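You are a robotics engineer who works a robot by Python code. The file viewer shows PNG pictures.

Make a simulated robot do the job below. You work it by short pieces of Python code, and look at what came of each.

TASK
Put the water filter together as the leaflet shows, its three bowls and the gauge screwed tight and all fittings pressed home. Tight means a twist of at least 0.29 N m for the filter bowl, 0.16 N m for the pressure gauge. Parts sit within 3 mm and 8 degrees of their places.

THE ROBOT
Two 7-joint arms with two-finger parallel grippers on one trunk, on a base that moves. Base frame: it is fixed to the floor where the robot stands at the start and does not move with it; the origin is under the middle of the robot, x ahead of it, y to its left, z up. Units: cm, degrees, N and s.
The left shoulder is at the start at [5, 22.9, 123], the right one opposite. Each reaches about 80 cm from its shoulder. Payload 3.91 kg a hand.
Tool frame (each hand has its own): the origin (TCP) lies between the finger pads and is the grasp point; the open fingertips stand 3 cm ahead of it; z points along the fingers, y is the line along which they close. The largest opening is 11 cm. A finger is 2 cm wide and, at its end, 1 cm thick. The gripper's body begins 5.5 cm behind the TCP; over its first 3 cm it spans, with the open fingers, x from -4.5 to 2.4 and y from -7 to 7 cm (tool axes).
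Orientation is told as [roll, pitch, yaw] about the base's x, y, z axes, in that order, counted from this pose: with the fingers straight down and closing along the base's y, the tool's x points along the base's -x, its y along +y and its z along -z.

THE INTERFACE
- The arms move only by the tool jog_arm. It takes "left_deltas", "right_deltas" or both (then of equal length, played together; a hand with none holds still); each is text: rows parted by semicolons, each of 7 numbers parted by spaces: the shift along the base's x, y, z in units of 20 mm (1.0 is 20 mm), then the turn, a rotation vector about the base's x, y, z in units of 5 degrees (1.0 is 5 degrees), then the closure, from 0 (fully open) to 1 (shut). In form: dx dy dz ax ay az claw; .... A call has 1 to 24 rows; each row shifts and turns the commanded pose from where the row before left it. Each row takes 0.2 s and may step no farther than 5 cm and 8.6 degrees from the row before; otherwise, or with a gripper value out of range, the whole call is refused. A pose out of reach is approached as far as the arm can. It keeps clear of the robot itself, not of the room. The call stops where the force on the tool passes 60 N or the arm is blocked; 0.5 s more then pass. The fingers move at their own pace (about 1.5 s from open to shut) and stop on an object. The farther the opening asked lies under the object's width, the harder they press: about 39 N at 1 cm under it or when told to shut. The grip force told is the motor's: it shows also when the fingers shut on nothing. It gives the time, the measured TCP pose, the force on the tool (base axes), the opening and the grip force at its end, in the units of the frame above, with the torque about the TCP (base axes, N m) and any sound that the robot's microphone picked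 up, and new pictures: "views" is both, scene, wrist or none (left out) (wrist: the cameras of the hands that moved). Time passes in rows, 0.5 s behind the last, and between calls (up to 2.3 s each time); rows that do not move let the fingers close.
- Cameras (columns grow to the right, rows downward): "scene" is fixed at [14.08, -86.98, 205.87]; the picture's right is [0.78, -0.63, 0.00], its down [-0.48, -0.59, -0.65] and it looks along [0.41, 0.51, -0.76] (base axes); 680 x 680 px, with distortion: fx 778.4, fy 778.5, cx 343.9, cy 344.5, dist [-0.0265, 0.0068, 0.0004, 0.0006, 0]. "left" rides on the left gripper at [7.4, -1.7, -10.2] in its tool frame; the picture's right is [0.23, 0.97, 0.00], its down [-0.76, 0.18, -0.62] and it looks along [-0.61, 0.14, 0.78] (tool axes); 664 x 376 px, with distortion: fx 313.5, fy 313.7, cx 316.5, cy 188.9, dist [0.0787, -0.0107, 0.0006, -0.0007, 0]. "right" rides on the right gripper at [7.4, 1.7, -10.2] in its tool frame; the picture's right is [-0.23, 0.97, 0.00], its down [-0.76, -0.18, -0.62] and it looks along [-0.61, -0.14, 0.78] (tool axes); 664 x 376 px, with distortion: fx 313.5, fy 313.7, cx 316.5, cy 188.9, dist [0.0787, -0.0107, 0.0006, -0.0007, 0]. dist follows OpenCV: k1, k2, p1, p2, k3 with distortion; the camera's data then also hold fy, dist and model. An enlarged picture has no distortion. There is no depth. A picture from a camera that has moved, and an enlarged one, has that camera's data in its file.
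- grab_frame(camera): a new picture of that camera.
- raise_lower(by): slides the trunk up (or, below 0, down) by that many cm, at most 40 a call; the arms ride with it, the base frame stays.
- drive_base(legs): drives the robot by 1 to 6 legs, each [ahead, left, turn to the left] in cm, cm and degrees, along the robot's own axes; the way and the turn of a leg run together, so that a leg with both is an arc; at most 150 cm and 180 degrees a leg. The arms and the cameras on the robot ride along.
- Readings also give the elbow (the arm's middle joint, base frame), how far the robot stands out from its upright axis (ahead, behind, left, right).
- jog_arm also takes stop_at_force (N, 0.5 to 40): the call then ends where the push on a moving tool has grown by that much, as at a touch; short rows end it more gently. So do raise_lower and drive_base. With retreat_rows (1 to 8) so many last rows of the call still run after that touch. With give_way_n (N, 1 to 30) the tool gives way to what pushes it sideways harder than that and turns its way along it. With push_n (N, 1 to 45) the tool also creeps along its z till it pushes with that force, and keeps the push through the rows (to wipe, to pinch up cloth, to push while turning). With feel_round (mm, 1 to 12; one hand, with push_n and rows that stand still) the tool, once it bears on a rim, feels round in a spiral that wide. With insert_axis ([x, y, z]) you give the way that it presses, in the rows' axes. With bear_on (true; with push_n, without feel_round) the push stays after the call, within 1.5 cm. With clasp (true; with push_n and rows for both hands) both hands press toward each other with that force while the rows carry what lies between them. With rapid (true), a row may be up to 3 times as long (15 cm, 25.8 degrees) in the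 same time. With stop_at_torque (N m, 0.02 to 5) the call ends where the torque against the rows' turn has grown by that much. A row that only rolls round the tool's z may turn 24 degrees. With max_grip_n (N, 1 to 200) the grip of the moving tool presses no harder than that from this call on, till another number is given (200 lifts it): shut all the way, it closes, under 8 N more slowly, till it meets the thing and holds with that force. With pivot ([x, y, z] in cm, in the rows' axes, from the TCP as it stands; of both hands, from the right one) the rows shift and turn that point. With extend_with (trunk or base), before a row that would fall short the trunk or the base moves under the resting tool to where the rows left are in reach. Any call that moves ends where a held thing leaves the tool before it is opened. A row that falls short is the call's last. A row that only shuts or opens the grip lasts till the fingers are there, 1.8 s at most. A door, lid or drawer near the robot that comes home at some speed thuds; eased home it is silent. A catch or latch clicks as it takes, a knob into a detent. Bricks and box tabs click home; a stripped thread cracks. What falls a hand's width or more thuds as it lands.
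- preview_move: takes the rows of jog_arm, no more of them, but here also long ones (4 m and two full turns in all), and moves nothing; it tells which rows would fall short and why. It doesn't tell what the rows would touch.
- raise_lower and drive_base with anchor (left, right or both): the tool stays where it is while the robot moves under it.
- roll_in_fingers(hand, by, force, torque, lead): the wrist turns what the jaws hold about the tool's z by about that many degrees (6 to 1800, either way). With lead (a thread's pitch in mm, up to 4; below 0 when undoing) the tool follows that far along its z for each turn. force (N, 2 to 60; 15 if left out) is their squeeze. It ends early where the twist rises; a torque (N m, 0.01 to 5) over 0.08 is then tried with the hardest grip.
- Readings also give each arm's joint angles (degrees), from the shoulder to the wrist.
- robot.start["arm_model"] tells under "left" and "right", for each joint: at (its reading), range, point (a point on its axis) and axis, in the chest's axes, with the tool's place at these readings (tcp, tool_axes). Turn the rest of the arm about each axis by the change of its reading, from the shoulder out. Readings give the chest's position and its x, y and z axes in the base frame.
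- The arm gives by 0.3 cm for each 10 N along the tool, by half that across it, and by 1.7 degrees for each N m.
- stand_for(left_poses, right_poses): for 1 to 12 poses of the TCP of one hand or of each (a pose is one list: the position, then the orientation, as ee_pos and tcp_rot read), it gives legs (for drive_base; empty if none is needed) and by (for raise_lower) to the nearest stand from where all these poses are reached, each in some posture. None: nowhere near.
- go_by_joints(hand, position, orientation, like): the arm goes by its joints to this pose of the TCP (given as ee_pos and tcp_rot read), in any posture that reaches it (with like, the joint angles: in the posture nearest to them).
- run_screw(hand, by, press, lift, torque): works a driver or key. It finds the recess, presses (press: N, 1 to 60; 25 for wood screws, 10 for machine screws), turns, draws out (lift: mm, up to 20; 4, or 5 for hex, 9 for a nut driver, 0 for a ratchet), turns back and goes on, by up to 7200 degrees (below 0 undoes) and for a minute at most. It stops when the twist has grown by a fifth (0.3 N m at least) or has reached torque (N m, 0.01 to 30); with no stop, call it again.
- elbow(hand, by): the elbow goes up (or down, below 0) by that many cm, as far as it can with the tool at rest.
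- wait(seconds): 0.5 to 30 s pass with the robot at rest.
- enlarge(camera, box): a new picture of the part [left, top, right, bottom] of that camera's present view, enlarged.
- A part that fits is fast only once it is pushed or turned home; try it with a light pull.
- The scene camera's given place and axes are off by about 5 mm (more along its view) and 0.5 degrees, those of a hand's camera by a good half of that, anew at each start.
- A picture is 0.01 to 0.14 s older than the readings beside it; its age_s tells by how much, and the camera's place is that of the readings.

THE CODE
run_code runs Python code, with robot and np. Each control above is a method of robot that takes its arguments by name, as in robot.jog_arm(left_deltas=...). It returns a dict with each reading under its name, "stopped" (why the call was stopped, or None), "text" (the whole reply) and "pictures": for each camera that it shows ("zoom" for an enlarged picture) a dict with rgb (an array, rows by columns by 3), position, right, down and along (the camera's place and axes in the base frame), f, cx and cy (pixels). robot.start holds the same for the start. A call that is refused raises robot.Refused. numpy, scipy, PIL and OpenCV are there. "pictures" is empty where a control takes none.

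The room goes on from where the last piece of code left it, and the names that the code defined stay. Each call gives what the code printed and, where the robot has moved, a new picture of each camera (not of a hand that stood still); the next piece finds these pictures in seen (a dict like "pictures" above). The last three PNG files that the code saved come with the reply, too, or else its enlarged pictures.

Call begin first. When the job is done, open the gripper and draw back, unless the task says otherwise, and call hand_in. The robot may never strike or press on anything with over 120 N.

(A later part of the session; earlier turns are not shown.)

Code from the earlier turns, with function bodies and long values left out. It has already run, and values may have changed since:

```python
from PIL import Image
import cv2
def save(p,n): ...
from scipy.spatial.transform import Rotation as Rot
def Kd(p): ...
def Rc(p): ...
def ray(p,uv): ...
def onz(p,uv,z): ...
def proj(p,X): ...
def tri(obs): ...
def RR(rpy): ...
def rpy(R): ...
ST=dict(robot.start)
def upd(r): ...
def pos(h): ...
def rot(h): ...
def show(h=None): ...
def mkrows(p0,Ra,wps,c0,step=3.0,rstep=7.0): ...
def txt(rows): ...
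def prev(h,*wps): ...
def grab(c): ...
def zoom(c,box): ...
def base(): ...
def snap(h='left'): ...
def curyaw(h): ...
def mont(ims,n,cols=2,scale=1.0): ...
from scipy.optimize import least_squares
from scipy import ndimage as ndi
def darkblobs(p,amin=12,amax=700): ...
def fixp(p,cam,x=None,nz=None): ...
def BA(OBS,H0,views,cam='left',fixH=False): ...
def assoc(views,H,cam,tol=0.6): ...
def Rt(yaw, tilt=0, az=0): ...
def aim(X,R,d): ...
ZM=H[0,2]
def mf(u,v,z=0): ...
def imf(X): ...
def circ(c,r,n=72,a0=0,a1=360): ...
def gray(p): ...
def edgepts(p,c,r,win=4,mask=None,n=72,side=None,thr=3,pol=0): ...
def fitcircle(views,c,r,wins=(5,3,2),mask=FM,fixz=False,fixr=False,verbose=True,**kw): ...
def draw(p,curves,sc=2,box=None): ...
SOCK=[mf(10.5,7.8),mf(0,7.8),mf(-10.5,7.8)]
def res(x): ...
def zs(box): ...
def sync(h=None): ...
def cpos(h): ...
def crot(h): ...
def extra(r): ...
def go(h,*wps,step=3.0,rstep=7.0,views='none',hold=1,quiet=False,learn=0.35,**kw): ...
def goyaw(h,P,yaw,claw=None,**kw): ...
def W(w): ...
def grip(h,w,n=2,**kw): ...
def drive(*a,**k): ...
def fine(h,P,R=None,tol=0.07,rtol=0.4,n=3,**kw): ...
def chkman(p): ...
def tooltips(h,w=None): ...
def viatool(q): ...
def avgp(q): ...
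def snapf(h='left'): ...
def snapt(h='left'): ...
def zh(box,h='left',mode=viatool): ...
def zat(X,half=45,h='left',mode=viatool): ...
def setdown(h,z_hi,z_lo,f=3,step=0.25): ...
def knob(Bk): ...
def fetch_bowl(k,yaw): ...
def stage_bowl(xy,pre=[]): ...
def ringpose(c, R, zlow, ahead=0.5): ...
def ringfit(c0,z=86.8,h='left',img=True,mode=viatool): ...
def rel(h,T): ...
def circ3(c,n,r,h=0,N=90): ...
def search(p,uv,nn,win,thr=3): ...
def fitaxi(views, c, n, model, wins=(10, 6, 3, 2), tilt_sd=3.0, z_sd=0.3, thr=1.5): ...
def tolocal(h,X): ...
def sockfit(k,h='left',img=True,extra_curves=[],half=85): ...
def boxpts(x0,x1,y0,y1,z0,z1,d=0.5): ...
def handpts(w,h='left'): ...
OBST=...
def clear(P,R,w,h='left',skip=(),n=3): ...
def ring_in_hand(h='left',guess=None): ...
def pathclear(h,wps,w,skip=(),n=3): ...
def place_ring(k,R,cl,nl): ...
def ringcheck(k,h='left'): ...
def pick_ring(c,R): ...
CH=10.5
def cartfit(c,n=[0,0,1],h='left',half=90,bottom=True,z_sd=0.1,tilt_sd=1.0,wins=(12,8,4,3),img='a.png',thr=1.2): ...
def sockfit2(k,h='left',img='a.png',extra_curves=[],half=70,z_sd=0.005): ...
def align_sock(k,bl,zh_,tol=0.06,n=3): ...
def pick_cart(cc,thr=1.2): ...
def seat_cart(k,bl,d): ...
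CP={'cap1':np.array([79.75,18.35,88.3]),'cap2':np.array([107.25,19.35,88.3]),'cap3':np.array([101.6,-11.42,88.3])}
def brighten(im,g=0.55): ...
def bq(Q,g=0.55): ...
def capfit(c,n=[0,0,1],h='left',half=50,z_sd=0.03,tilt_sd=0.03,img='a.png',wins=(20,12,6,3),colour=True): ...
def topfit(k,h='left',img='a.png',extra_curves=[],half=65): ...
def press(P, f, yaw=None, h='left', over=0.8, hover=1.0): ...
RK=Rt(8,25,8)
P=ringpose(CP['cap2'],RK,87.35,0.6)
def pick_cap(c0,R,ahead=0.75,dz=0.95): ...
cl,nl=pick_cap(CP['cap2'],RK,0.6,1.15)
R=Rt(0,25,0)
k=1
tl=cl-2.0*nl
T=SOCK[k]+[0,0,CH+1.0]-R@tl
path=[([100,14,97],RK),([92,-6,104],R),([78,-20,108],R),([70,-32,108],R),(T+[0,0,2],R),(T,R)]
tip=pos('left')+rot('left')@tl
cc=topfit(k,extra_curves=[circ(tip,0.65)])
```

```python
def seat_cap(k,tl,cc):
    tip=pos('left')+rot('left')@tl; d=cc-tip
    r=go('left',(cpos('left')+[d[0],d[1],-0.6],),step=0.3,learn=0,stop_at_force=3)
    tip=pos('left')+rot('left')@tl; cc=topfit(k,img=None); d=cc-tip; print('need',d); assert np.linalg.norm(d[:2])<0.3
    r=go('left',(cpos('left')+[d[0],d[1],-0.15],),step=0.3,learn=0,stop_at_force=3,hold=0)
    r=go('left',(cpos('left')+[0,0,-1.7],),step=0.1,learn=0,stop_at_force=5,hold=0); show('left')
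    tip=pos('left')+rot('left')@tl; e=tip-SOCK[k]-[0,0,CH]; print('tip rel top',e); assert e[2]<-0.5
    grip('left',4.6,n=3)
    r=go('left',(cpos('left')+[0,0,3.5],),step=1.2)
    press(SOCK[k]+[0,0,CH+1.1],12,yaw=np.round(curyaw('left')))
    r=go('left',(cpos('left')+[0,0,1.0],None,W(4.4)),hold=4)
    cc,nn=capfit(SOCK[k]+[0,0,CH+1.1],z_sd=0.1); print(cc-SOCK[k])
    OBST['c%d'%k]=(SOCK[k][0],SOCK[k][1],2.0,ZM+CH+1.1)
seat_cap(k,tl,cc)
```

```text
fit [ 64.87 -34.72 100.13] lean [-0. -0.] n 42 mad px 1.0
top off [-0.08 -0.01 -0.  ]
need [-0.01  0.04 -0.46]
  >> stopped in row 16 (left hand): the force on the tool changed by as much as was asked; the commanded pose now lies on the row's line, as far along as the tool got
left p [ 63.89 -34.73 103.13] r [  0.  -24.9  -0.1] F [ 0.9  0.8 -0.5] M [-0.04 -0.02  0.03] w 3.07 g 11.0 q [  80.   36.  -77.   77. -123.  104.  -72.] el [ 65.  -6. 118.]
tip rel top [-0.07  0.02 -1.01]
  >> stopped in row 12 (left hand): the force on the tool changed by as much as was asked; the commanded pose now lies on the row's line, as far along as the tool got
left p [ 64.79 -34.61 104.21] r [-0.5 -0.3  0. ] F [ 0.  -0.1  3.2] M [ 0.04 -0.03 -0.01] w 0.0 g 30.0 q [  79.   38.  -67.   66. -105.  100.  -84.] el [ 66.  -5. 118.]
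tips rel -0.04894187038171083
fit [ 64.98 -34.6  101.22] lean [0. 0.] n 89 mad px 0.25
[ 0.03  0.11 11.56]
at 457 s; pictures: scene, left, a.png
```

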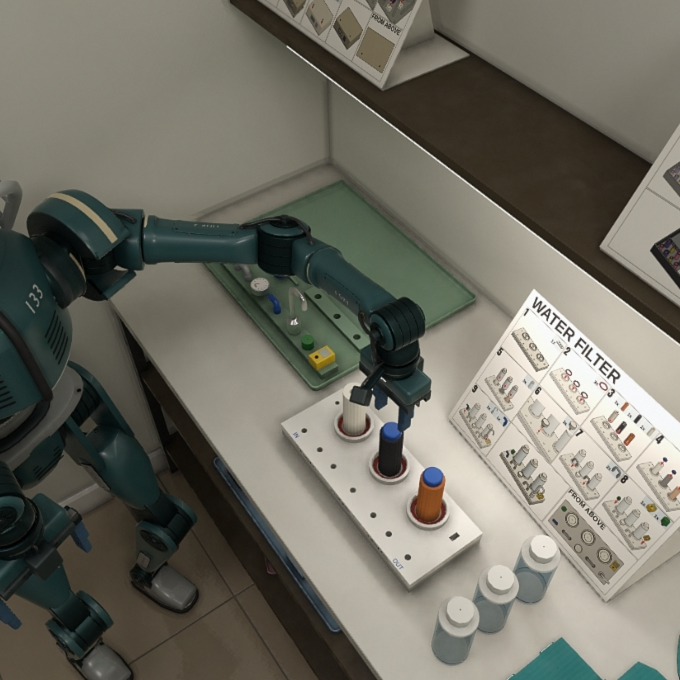

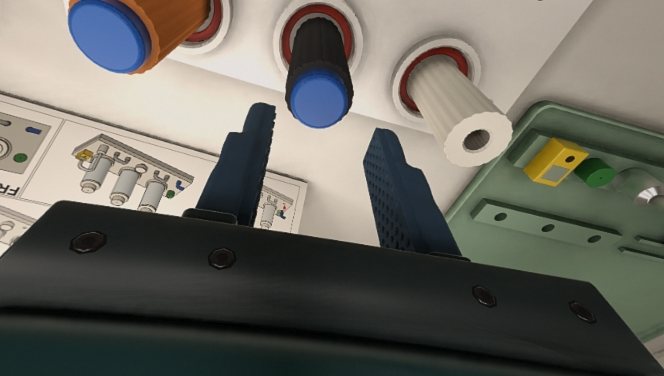

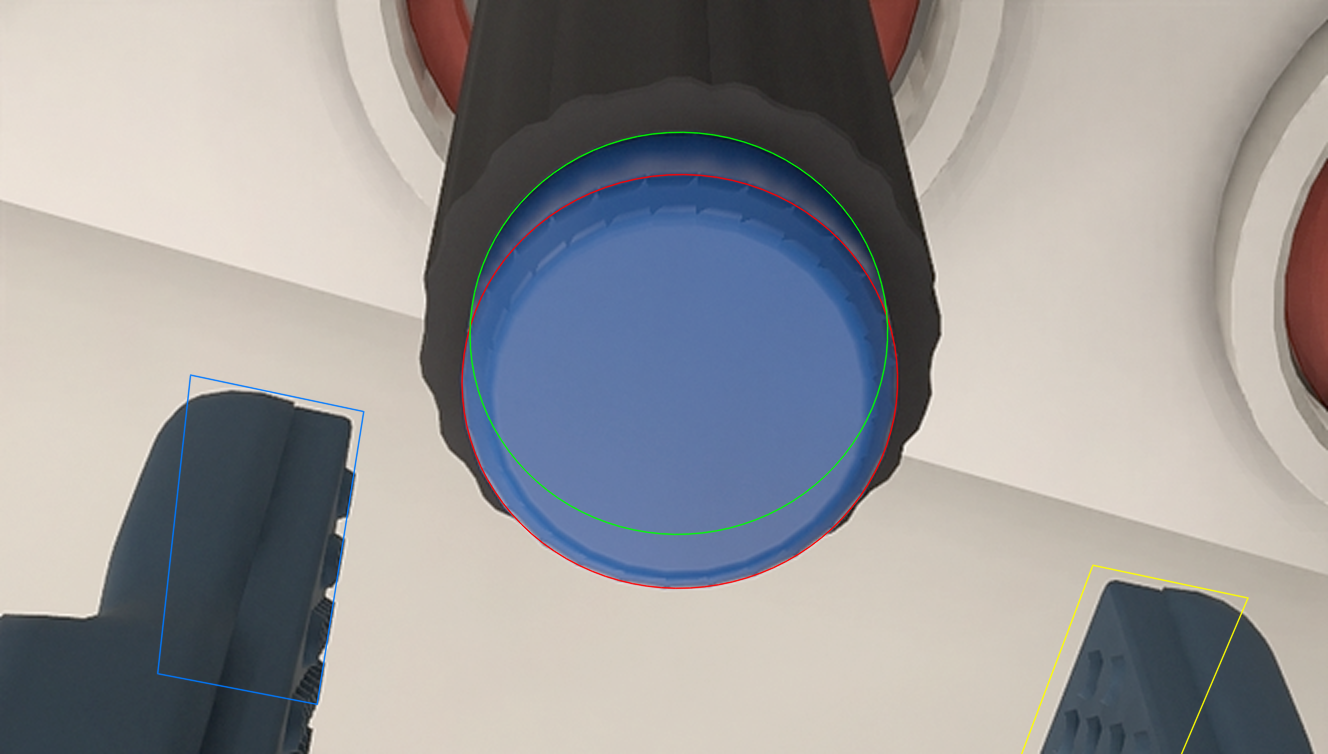

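```python
r=go('left',([68,-30,108],[0,0,0])); r=goyaw('left',[80,-12,107],170)
R=Rt(180,0,0); P=CP['cap1']+[0,0,2.05]
path=[([84,4,106],R),(P+[0,0,10],R),(P+[0,0,2.2],R)]
print(pathclear('left',path+[(P,R)],4.4,skip=('cap1',)),prev('left',*path,(P,R)))
r=go('left',*path,step=2.5,hold=3); show('left')
cl,nl=pick_cap(CP['cap1'],R); del OBST['cap1']
```

```text
[(3.4, 'wrist', 'shelf', (82, -4, 106)), (7.8, 'body', 'tap', (81, 14, 102)), (8.2, 'finger', 'spout', (81, -8, 107))] every row is in reach
left p [79.71 18.42 92.57] r [   0.2    0.1 -179.8] F [ 0.1 -0.2 -0.7] M [-0.03  0.02  0.02] w 4.45 g 0.0 q [  64.  124. -104.  105.  -84.   53.   49.] el [ 62.  35. 129.]
fit [79.64 18.29 88.51] lean [0. 0.] n 91 mad px 0.24
fit [79.7  18.3  88.59] lean [0. 0.] n 91 mad px 0.25
[-0.    0.03  0.07]
[-0.01 -0.04  1.98]
left p [79.7  18.27 90.56] r [   0.2    0.1 -179.9] F [-0.7 -0.2 -0.2] M [ 0.   -0.02  0.  ] w 3.1 g 11.3 q [  64.  122. -107.  104.  -84.   49.   50.] el [ 64.  35. 129.]
left p [79.75 18.28 93.12] r [   0.2    0.1 -179.8] F [ 0.2 -0.7 -0.3] M [ 0.02 -0.01 -0.03] w 3.1 g 11.3 q [  65.  124. -103.  106.  -84.   54.   49.] el [ 62.  36. 129.]
fit [79.72 18.24 91.13] lean [-0.58  0.11] n 86 mad px 0.38
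[-0.04  0.03  1.99] [-0.01  0.   -1.  ]
at 473 s; pictures: scene, left, b.png
```

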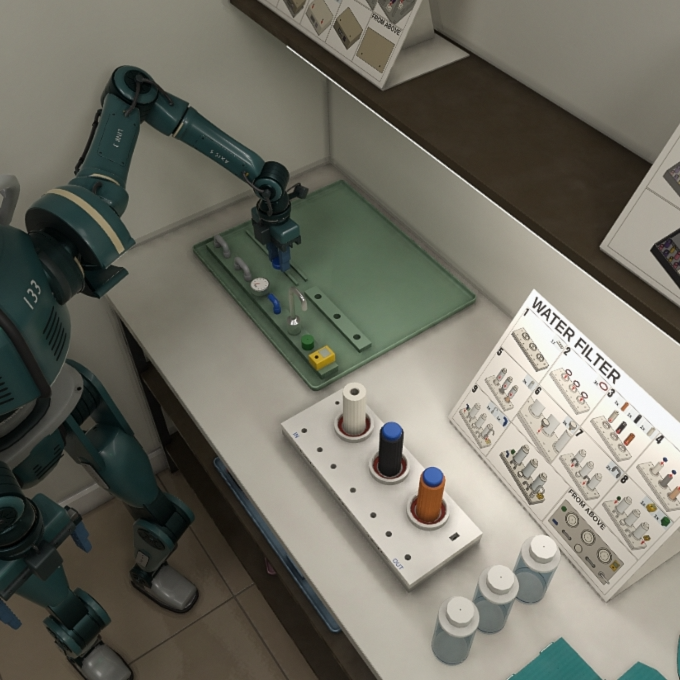

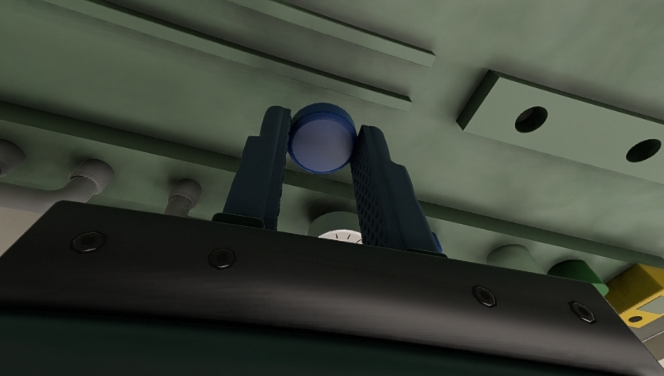

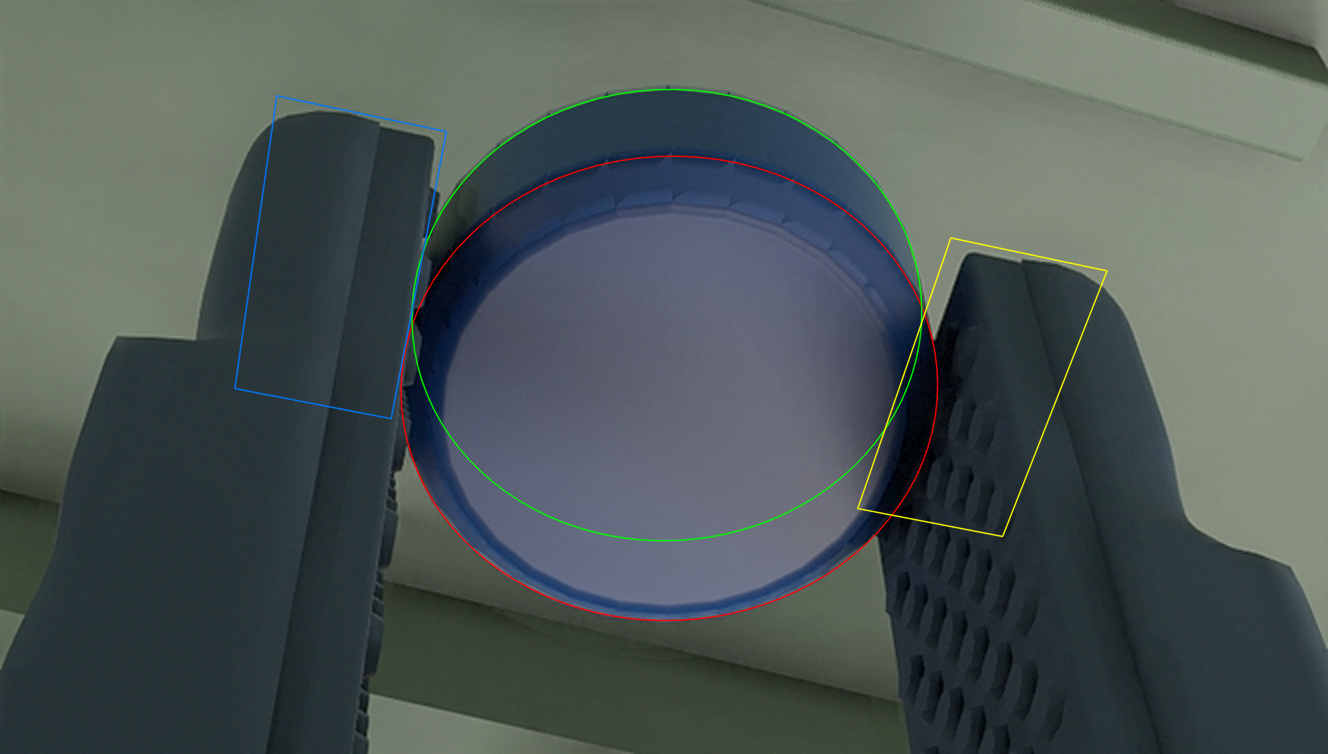

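```python
k=0; tl=cl-2.0*nl
T=SOCK[k]+[0,0,CH+1.0]-R@tl
path=[([81,17,103],R),([84,4,106],R),([81,-12,107],R),(T+[0,0,2.5],R),(T,R)]
print(pathclear('left',path,3.1),prev('left',*path))
r=go('left',*path,step=2.5,hold=2); show('left')
tip=pos('left')+rot('left')@tl
cc=topfit(k,img='b.png',extra_curves=[circ(tip,0.65)]); print('need',cc-tip); assert np.linalg.norm((cc-tip)[:2])<0.35
seat_cap(k,tl,cc)
```

```text
[(2.0, 'finger', 'c0', (66, -24, 105)), (3.2, 'wrist', 'shelf', (82, -8, 107)), (5.9, 'finger', 'c1', (66, -24, 105))] every row is in reach
left p [ 65.39 -24.26 105.06] r [   0.2    0.1 -179.9] F [ 0.   0.4 -0.1] M [0.01 0.   0.01] w 3.1 g 11.7 q [ 72.  58. -62.  94. -99. 102. 105.] el [ 71.   5. 118.]
fit [ 65.54 -24.43 100.13] lean [0. 0.] n 35 mad px 0.68
top off [-0.09 -0.2   0.  ]
need [ 0.16 -0.13 -0.94]
fit [ 65.7  -24.26 100.13] lean [0. 0.] n 36 mad px 0.47
top off [ 0.08 -0.03 -0.  ]
need [-0.06  0.04 -0.21]
  >> stopped in row 15 (left hand): the force on the tool changed by as much as was asked; the commanded pose now lies on the row's line, as far along as the tool got
left p [ 65.74 -24.33 103.2 ] r [   0.1    0.1 -179.9] F [0.  0.  0.7] M [-0.03 -0.01  0.02] w 3.1 g 12.0 q [  70.   58.  -63.   93. -100.  100.  104.] el [ 71.   5. 117.]
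tip rel top [ 0.1  -0.13 -0.95]
  >> stopped in row 12 (left hand): the force on the tool changed by as much as was asked; the commanded pose now lies on the row's line, as far along as the tool got
left p [ 65.67 -24.09 104.18] r [   0.1    0.2 -179.9] F [-0.1 -0.3  2.3] M [-0.04 -0.01  0.01] w 0.01 g 0.2 q [  70.   58.  -62.   94. -100.  102.  104.] el [ 71.   5. 117.]
tips rel -0.07894187038169775
fit [ 65.61 -24.34 101.17] lean [0. 0.] n 89 mad px 0.24
[-0.02 -0.11 11.51]
at 496 s; pictures: scene, left, b.png, a.png
```

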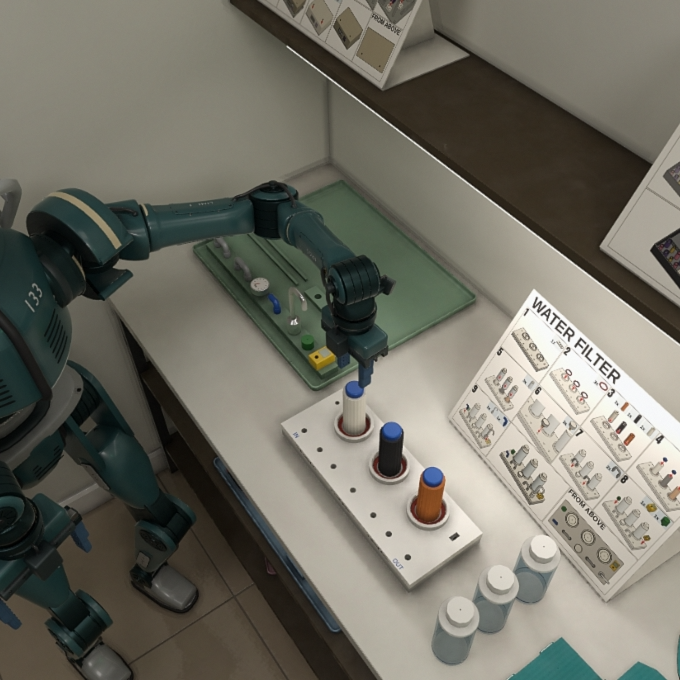

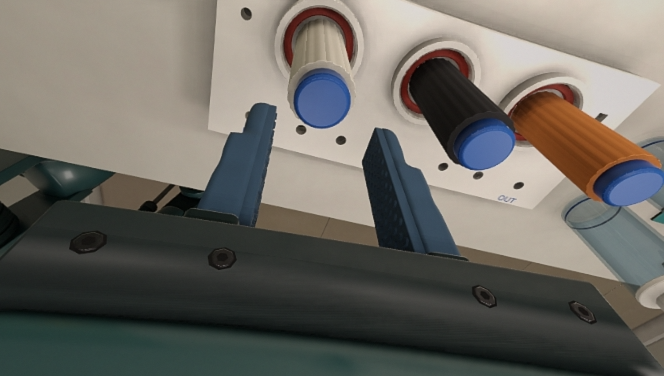

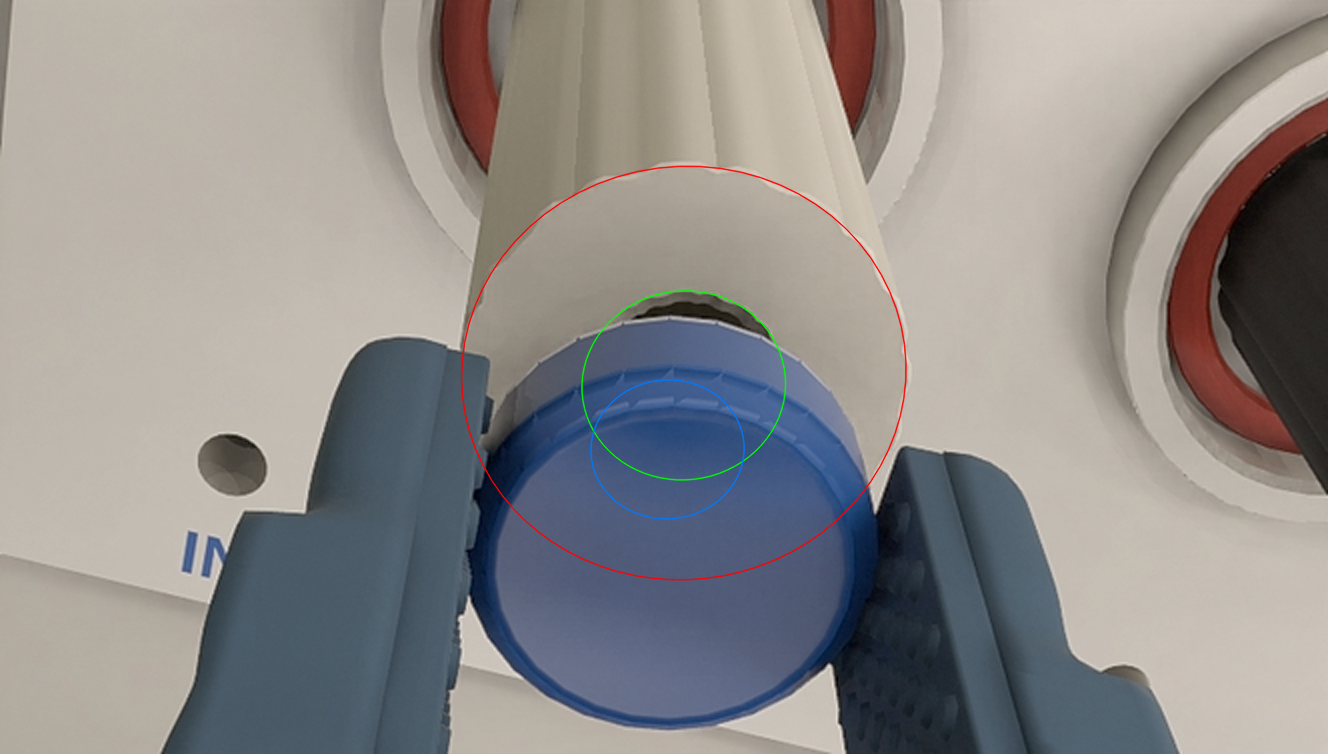

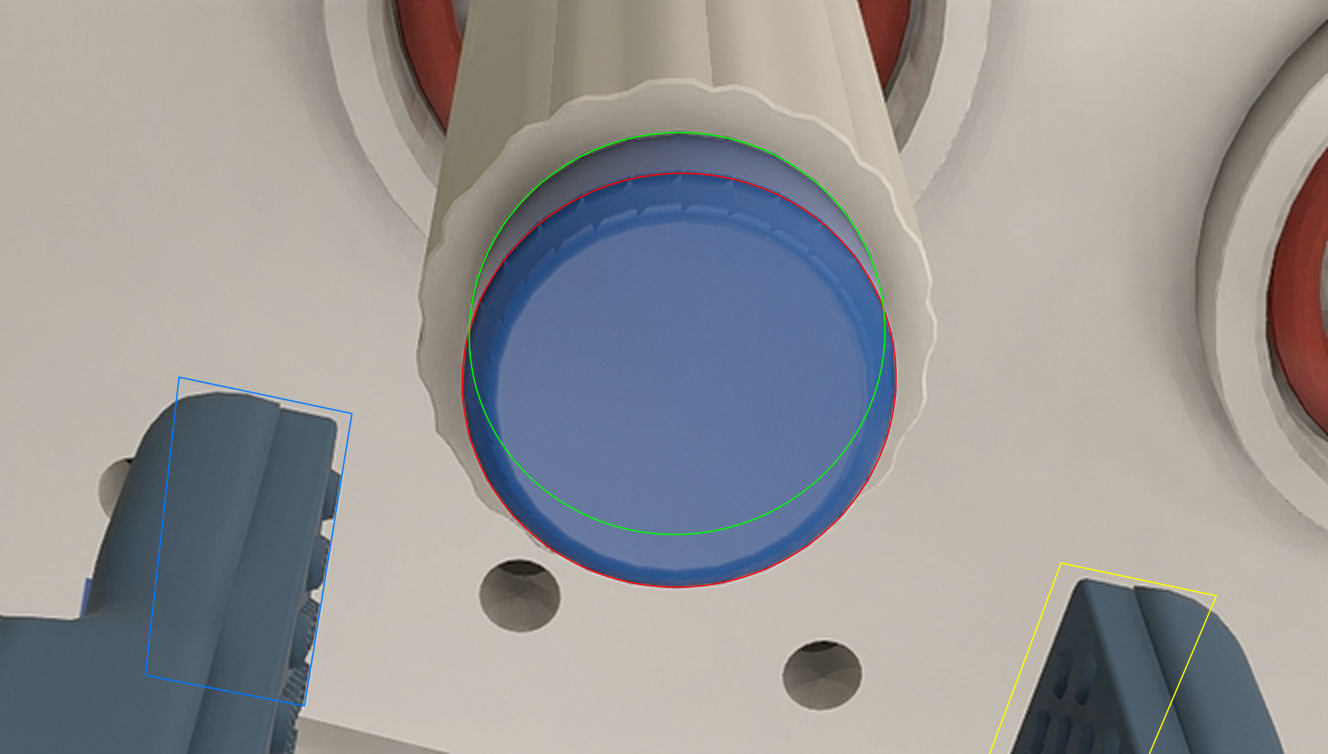

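```python
r=go('left',([63,-24,112],R,W(5.4)))
r=upd(robot.raise_lower(by=4.5)); sync(); print(r['stopped'],ST['trunk travel left (down, up)'],ST['chest position'])
c_,th=base(); r=drive(16.3-c_[0],-17.0-c_[1]); show()
SBW=[np.array([52.5,-63.1,100.9]),np.array([60.5,-63.4,100.9]),np.array([68.6,-64.05,100.9])]
Rv=RR([0,0,180])
for i,k in ((0,0),(1,1),(2,2)):
    print(i,prev('left',(SBW[i]+[0,0,8],Rv),(SBW[i]+[0,0,1.5],Rv),(SBW[i]+[0,0,19],Rv),(SOCK[k]+[0,0,30],Rv),(SOCK[k]+[0,0,16.6],Rv)))
```

```text
None [-49.6, 0.7] [18.27, 11.0, 127.32]
drive dt 2.4 None (array([ 16.59, -17.18, 127.47]), np.float64(-71.81328724422015)) [16.65, -17.2, -71.7] [53.4, 29.5, 54.7, 52.9]
left p [ 61.43 -52.18 116.48] r [ -0.3  -0.1 179.7] F [ 0.2  0.4 -0.7] M [ 0.02  0.02 -0.01] w 5.35 g 0.0 q [ 86.  57. -70.  95. -90. 107. 110.] el [ 69. -24. 127.]
right p [  9.05 -58.63 119.41] r [  0.   0. -72.] F [-0.5 -0.2 -0.7] M [ 0.01 -0.02 -0.03] w 11.0 g 0.1 q [  96.   53.  -76.  120.  -76.  105. -111.] el [-20. -56. 130.]
0 every row is in reach
1 every row is in reach
2 every row is in reach
at 500 s; pictures: scene, right, left
```

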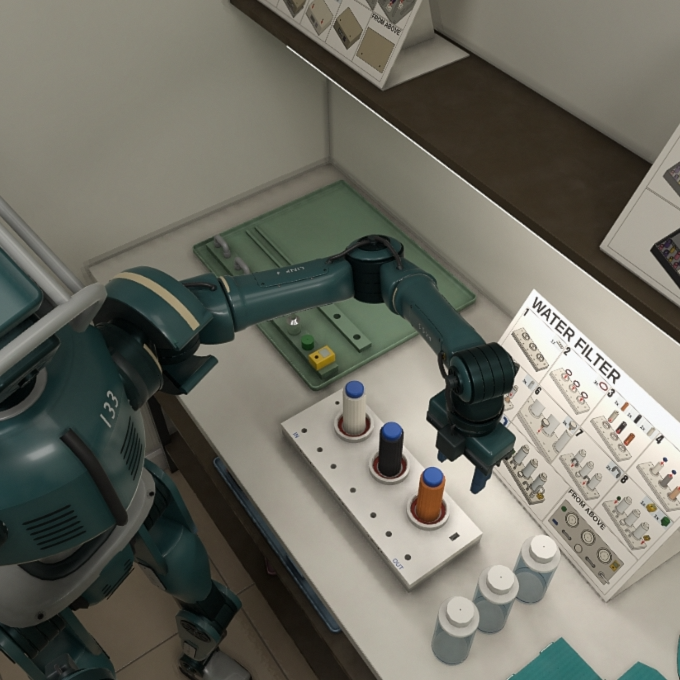

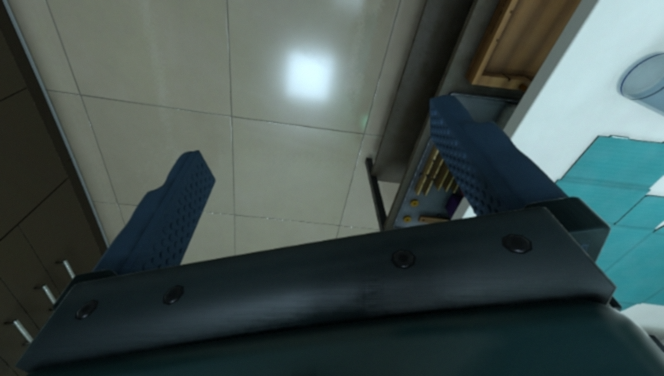

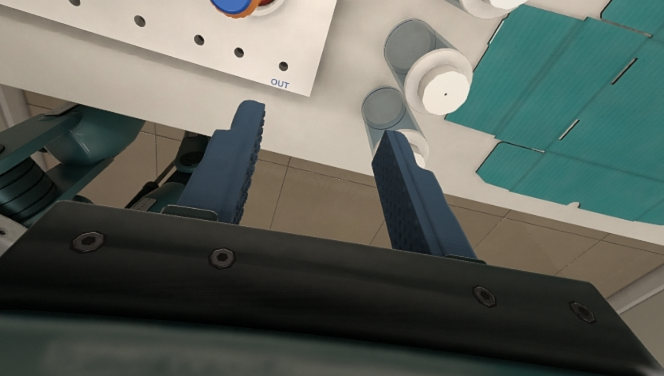

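```python
def knobfit(c,h='left',img='a.png',half=45,fixz=True):
    Q=zat(c,half,h); c=np.array(c,float)
    # centre dot
    g=cv2.cvtColor(Q['rgb'],cv2.COLOR_RGB2GRAY).astype(float); u=proj(Q,c); yy,xx=np.mgrid[:g.shape[0],:g.shape[1]]
    near=np.hypot(xx-u[0],yy-u[1])<60; bg=np.median(g[near]); m=near&(g<0.6*bg); lab,n=ndi.label(m)
    j=1+int(np.argmax([(lab==i+1).sum() for i in range(n)])); uv=np.array([xx[lab==j].mean(),yy[lab==j].mean()])
    c=onz(Q,uv,c[2])
    e=edgepts(Q,c,1.83,win=9,n=240,side='far',thr=1.5); X=onz(Q,e,c[2])-c; th=np.arctan2(X[:,1],X[:,0]); rr=np.hypot(X[:,0],X[:,1])
    def poly(th,a,ph): return a/np.cos((th-ph+np.pi/12)%(np.pi/6)-np.pi/12)
    best=min((least_squares(lambda x:rr-poly(th,x[0],x[1])-x[2]*np.cos(th)-x[3]*np.sin(th),[1.8,p0,0,0],loss='cauchy',f_scale=0.01) for p0 in np.radians([0,6,12,18,24])),key=lambda s:s.cost)
    a,ph=best.x[:2]; print('knob',c,'apothem',round(a,3),'flat normal',round(np.degrees(ph)%30,1),'shift',best.x[2:],'mad',np.median(abs(best.fun)).round(4))
    if img:
        t=ph+np.pi/12+np.arange(12)*np.pi/6; Image.fromarray(draw(Q,[c+np.c_[np.cos(t),np.sin(t),0*t]*a/np.cos(np.pi/12),c],2)).save(img)
    return c,np.degrees(ph)%30
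r=go('left',(SBW[0]+[0,0,10],Rv),(SBW[0]+[0,0,4.5],Rv),hold=2); show('left')
c,ph=knobfit(SBW[0])
save(zs([420,585,500,665]),'b.png')
```

```text
left p [ 52.68 -63.01 105.31] r [   0.3   -0.1 -179.7] F [-0.4  0.4  0.3] M [ 0.   -0.04 -0.01] w 5.35 g 0.0 q [  78.   34.  -76.   78. -101.   94.  114.] el [ 63. -35. 122.]
knob [ 52.86 -62.97 100.9 ] apothem 1.816 flat normal 23.3 shift [0.04 0.01] mad 0.0149
at 502 s; pictures: scene, left, a.png, b.png
```

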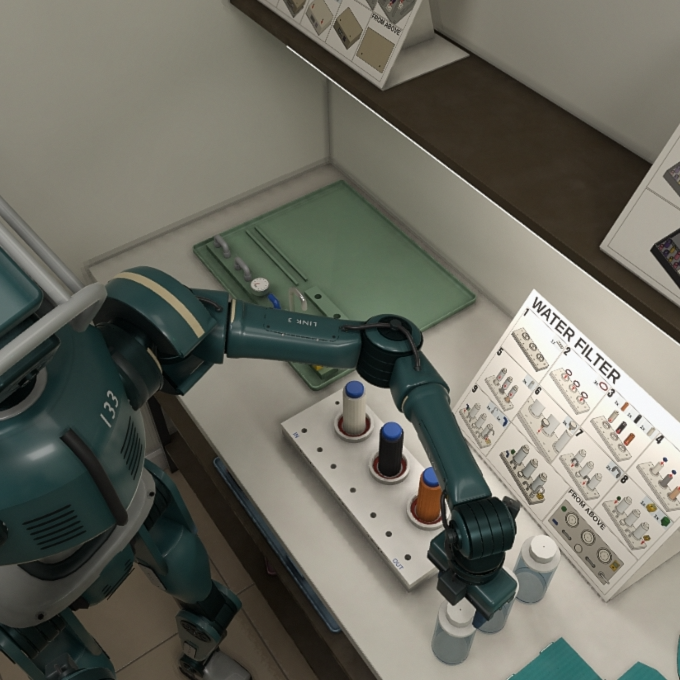

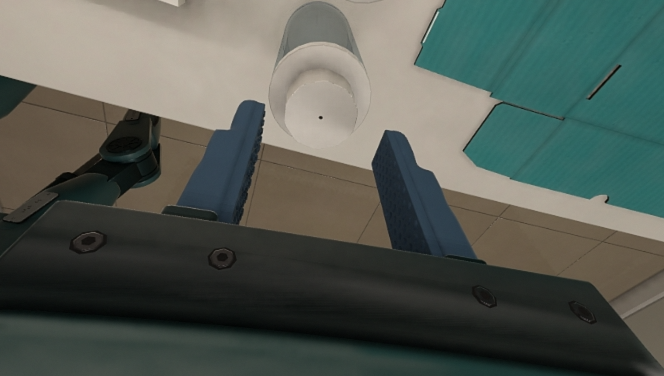

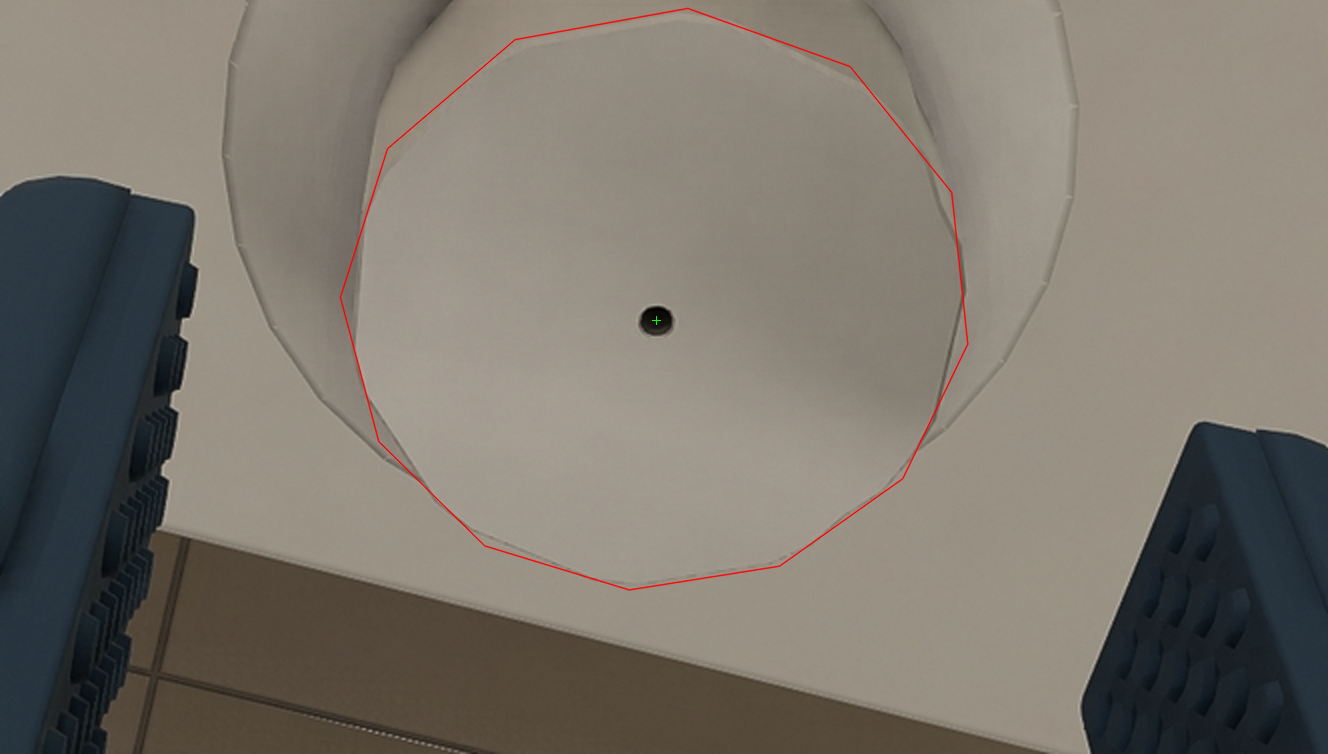

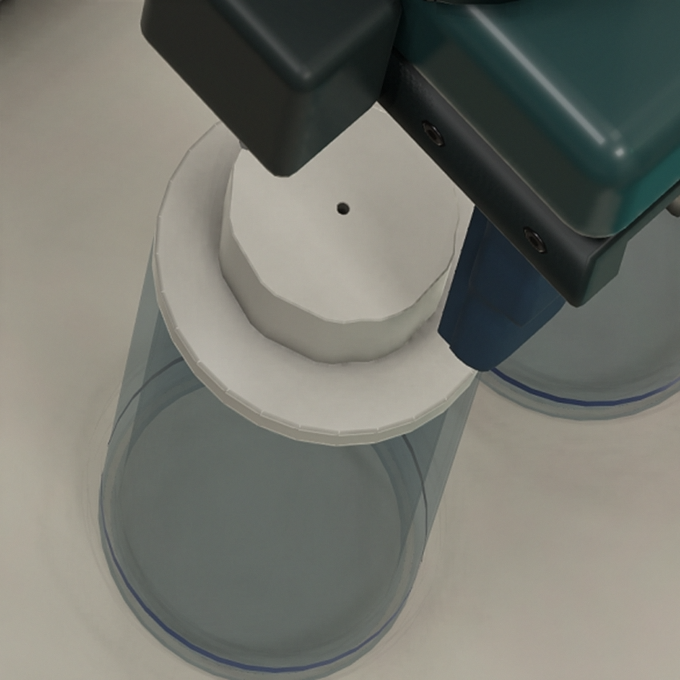

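```python
def dotfit(c,h='left',half=45):
    Q=zat(c,half,h); c=np.array(c,float)
    g=cv2.cvtColor(Q['rgb'],cv2.COLOR_RGB2GRAY).astype(float); u=proj(Q,c); yy,xx=np.mgrid[:g.shape[0],:g.shape[1]]
    near=np.hypot(xx-u[0],yy-u[1])<60; bg=np.median(g[near]); m=near&(g<0.6*bg); lab,n=ndi.label(m)
    j=1+int(np.argmax([(lab==i+1).sum() for i in range(n)])); uv=np.array([xx[lab==j].mean(),yy[lab==j].mean()])
    return onz(Q,uv,c[2]),Q
def centre_on(c,dz,fit=dotfit,tol=0.05,n=3,h='left'):
    r=go(h,(rel(h,c+[0,0,dz]),),step=0.8,stop_at_force=4,learn=0); assert not r['stopped']
    for i in range(n):
        c,Q=fit(c); d=c+[0,0,dz]-pos(h); d[:2]=(c-(pos(h)+rot(h)[:,2]*dz))[:2]; print('need',d); assert np.linalg.norm(d)<0.6
        if np.linalg.norm(d[:2])<tol and abs(d[2])<0.12: break
        r=go(h,(cpos(h)+d,),learn=0,stop_at_force=4)
    return c
c=centre_on(c,1.5)
r=go('left',(None,None,1.0),hold=3,max_grip_n=200,learn=0); show('left')
g=tolocal('left',c)
r=go('left',(cpos('left')+[0,0,3],),step=1.0,hold=2); show('left')
c,Q=dotfit(pos('left')+rot('left')@g); print(tolocal('left',c))
Q=zat(c-[0,0,6],80); 
Image.fromarray(draw(Q,[circ(c-[0,0,14.75],2.8),circ(c-[0,0,2.0],2.8),circ(c,1.83)],2)).save('a.png')
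```

```text
need [0.19 0.09 0.08]
need [-0.03 -0.02 -0.06]
left p [ 53.21 -62.92 102.46] r [   0.3   -0.1 -179.8] F [1.1 0.4 1.1] M [0.   0.   0.03] w 3.64 g 38.7 q [  75.   34.  -77.   77. -103.   91.  113.] el [ 63. -35. 121.]
left p [ 53.08 -63.   105.56] r [   0.3   -0.1 -179.8] F [ 0.6 -0.6 -0.8] M [-0.01  0.05  0.  ] w 3.64 g 39.1 q [  78.   34.  -76.   78. -101.   95.  114.] el [ 63. -35. 122.]
[-0.03 -0.05  1.56]
at 507 s; pictures: scene, left, a.png
```

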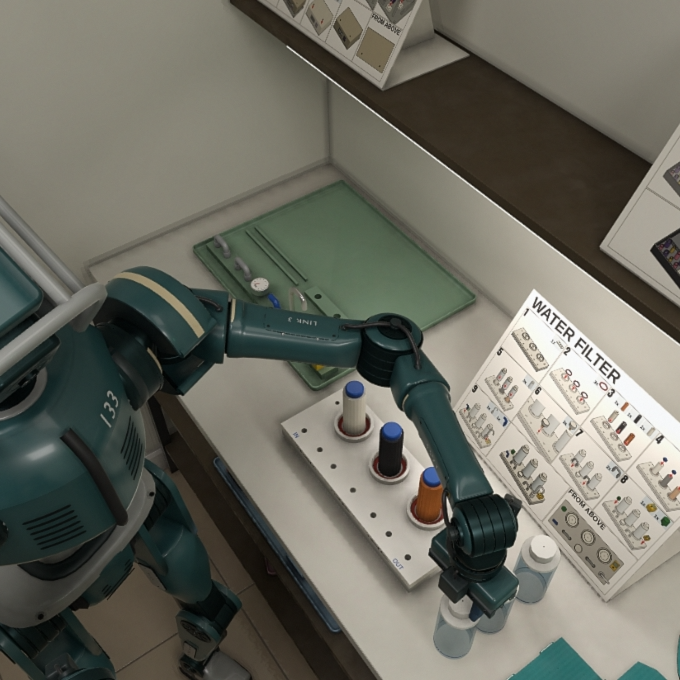

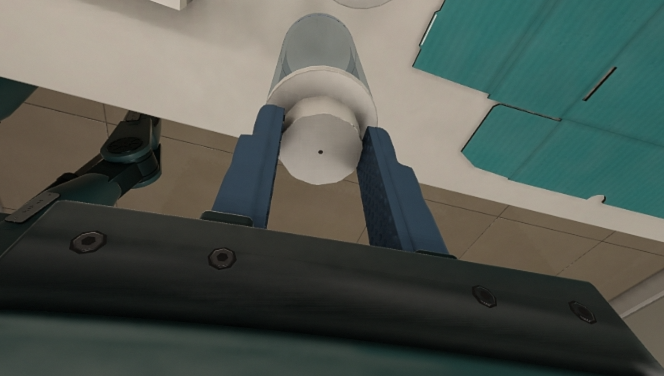

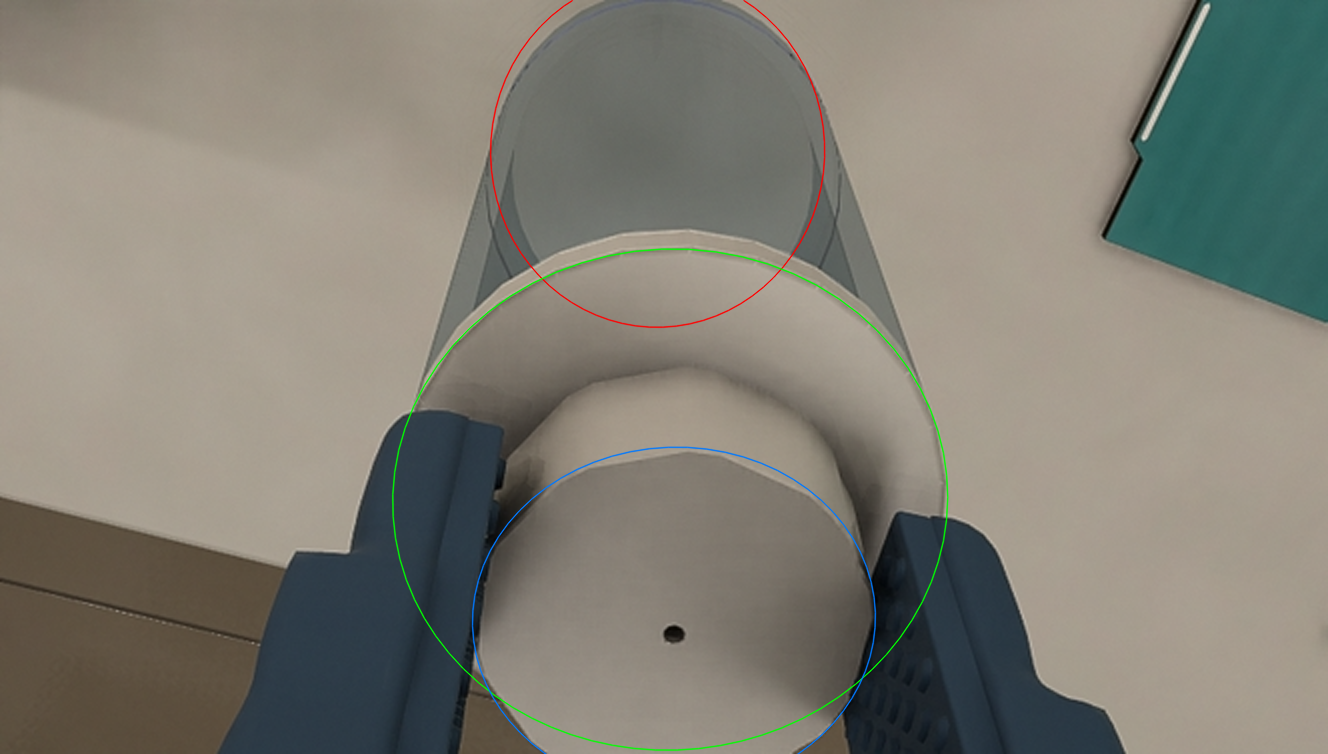

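```python
BH=14.75
def bowl_in_hand(g,h='left',img='a.png'):
    c,Q=dotfit(pos(h)+rot(h)@g); cl=tolocal(h,c)
    Q=zh([230,0,410,102],h); b0=pos(h)+rot(h)@(cl+[0,0,BH])
    b,_=fitaxi([Q],b0,[0,0,1],[(2.8,0,'near')],wins=(14,8,4,3),tilt_sd=0.02,z_sd=0.005,thr=0.7)
    a=fitcircle([Q],b,2.8,wins=(4,3),mask=None,fixz=True,side='near',thr=0.7)
    if img: Image.fromarray(draw(Q,[circ(b,2.8)],2)).save(img)
    bl=tolocal(h,b); print('top',cl,'bottom',bl); return cl,bl
cl,bl=bowl_in_hand(g)
```

```text
fit [ 52.89 -63.08  89.25] lean [-0. -0.] n 35 mad px 0.6
circle [ 52.79 -63.11  89.25   2.89] views 1 pts 35 mad 0.005
top [-0.03 -0.05  1.56] bottom [-0.17 -0.01 16.31]
at 507 s; pictures: a.png
```

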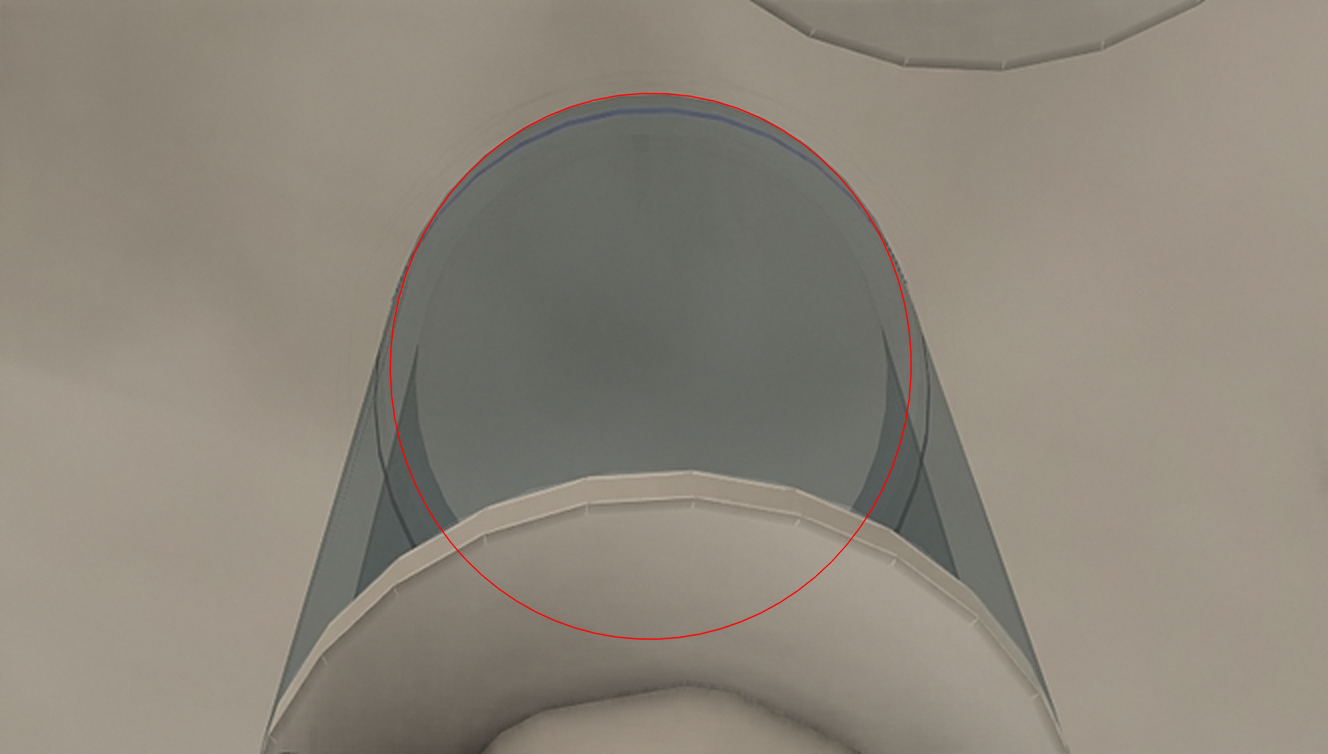

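```python
del OBST['sb0']
def upright(R,axis_local):
    a=R@axis_local/np.linalg.norm(axis_local); t=np.array([0,0,-1.]); v=np.cross(a,t)
    return Rot.from_rotvec(v/max(np.linalg.norm(v),1e-9)*np.arcsin(np.linalg.norm(v))).as_matrix()@R
k=0; bl=np.array([-0.19,-0.02,16.31]); Rb=upright(RR([0,0,190]),bl-cl)
T=SOCK[k]+[0,0,13.2]-Rb@bl
path=[([53,-63,112],Rv),([54,-55,120],Rv),([58,-30,120.5],Rb),(T+[0,0,1],Rb),(T,Rb)]
print(prev('left',*path,(T-[0,0,12],Rb)))
r=go('left',*path,step=2.5,hold=2); show('left')
b=pos('left')+rot('left')@bl; print(b-SOCK[k])
z=zs([315,325,405,450]); Image.fromarray(draw(z,[circ(b,2.82),circ(SOCK[k]+[0,0,11.6],1.5)],1)).save('b.png')
Q=zh([200,0,440,136]); Image.fromarray(draw(Q,[circ(b,2.82),circ(SOCK[k]+[0,0,11.45],1.6),circ(SOCK[k]+[0,0,10.5],1.97)],2)).save('a.png')
```

```text
every row is in reach
left p [ 65.61 -24.26 119.25] r [  -0.4    0.8 -170.3] F [-0.3  0.3 -1.2] M [0.02 0.02 0.  ] w 3.64 g 39.3 q [ 95. 112. -71. 131. -76. 110. 102.] el [ 65.   4. 128.]
[-0.    0.11 13.28]
at 513 s; pictures: scene, left, b.png, a.png
```

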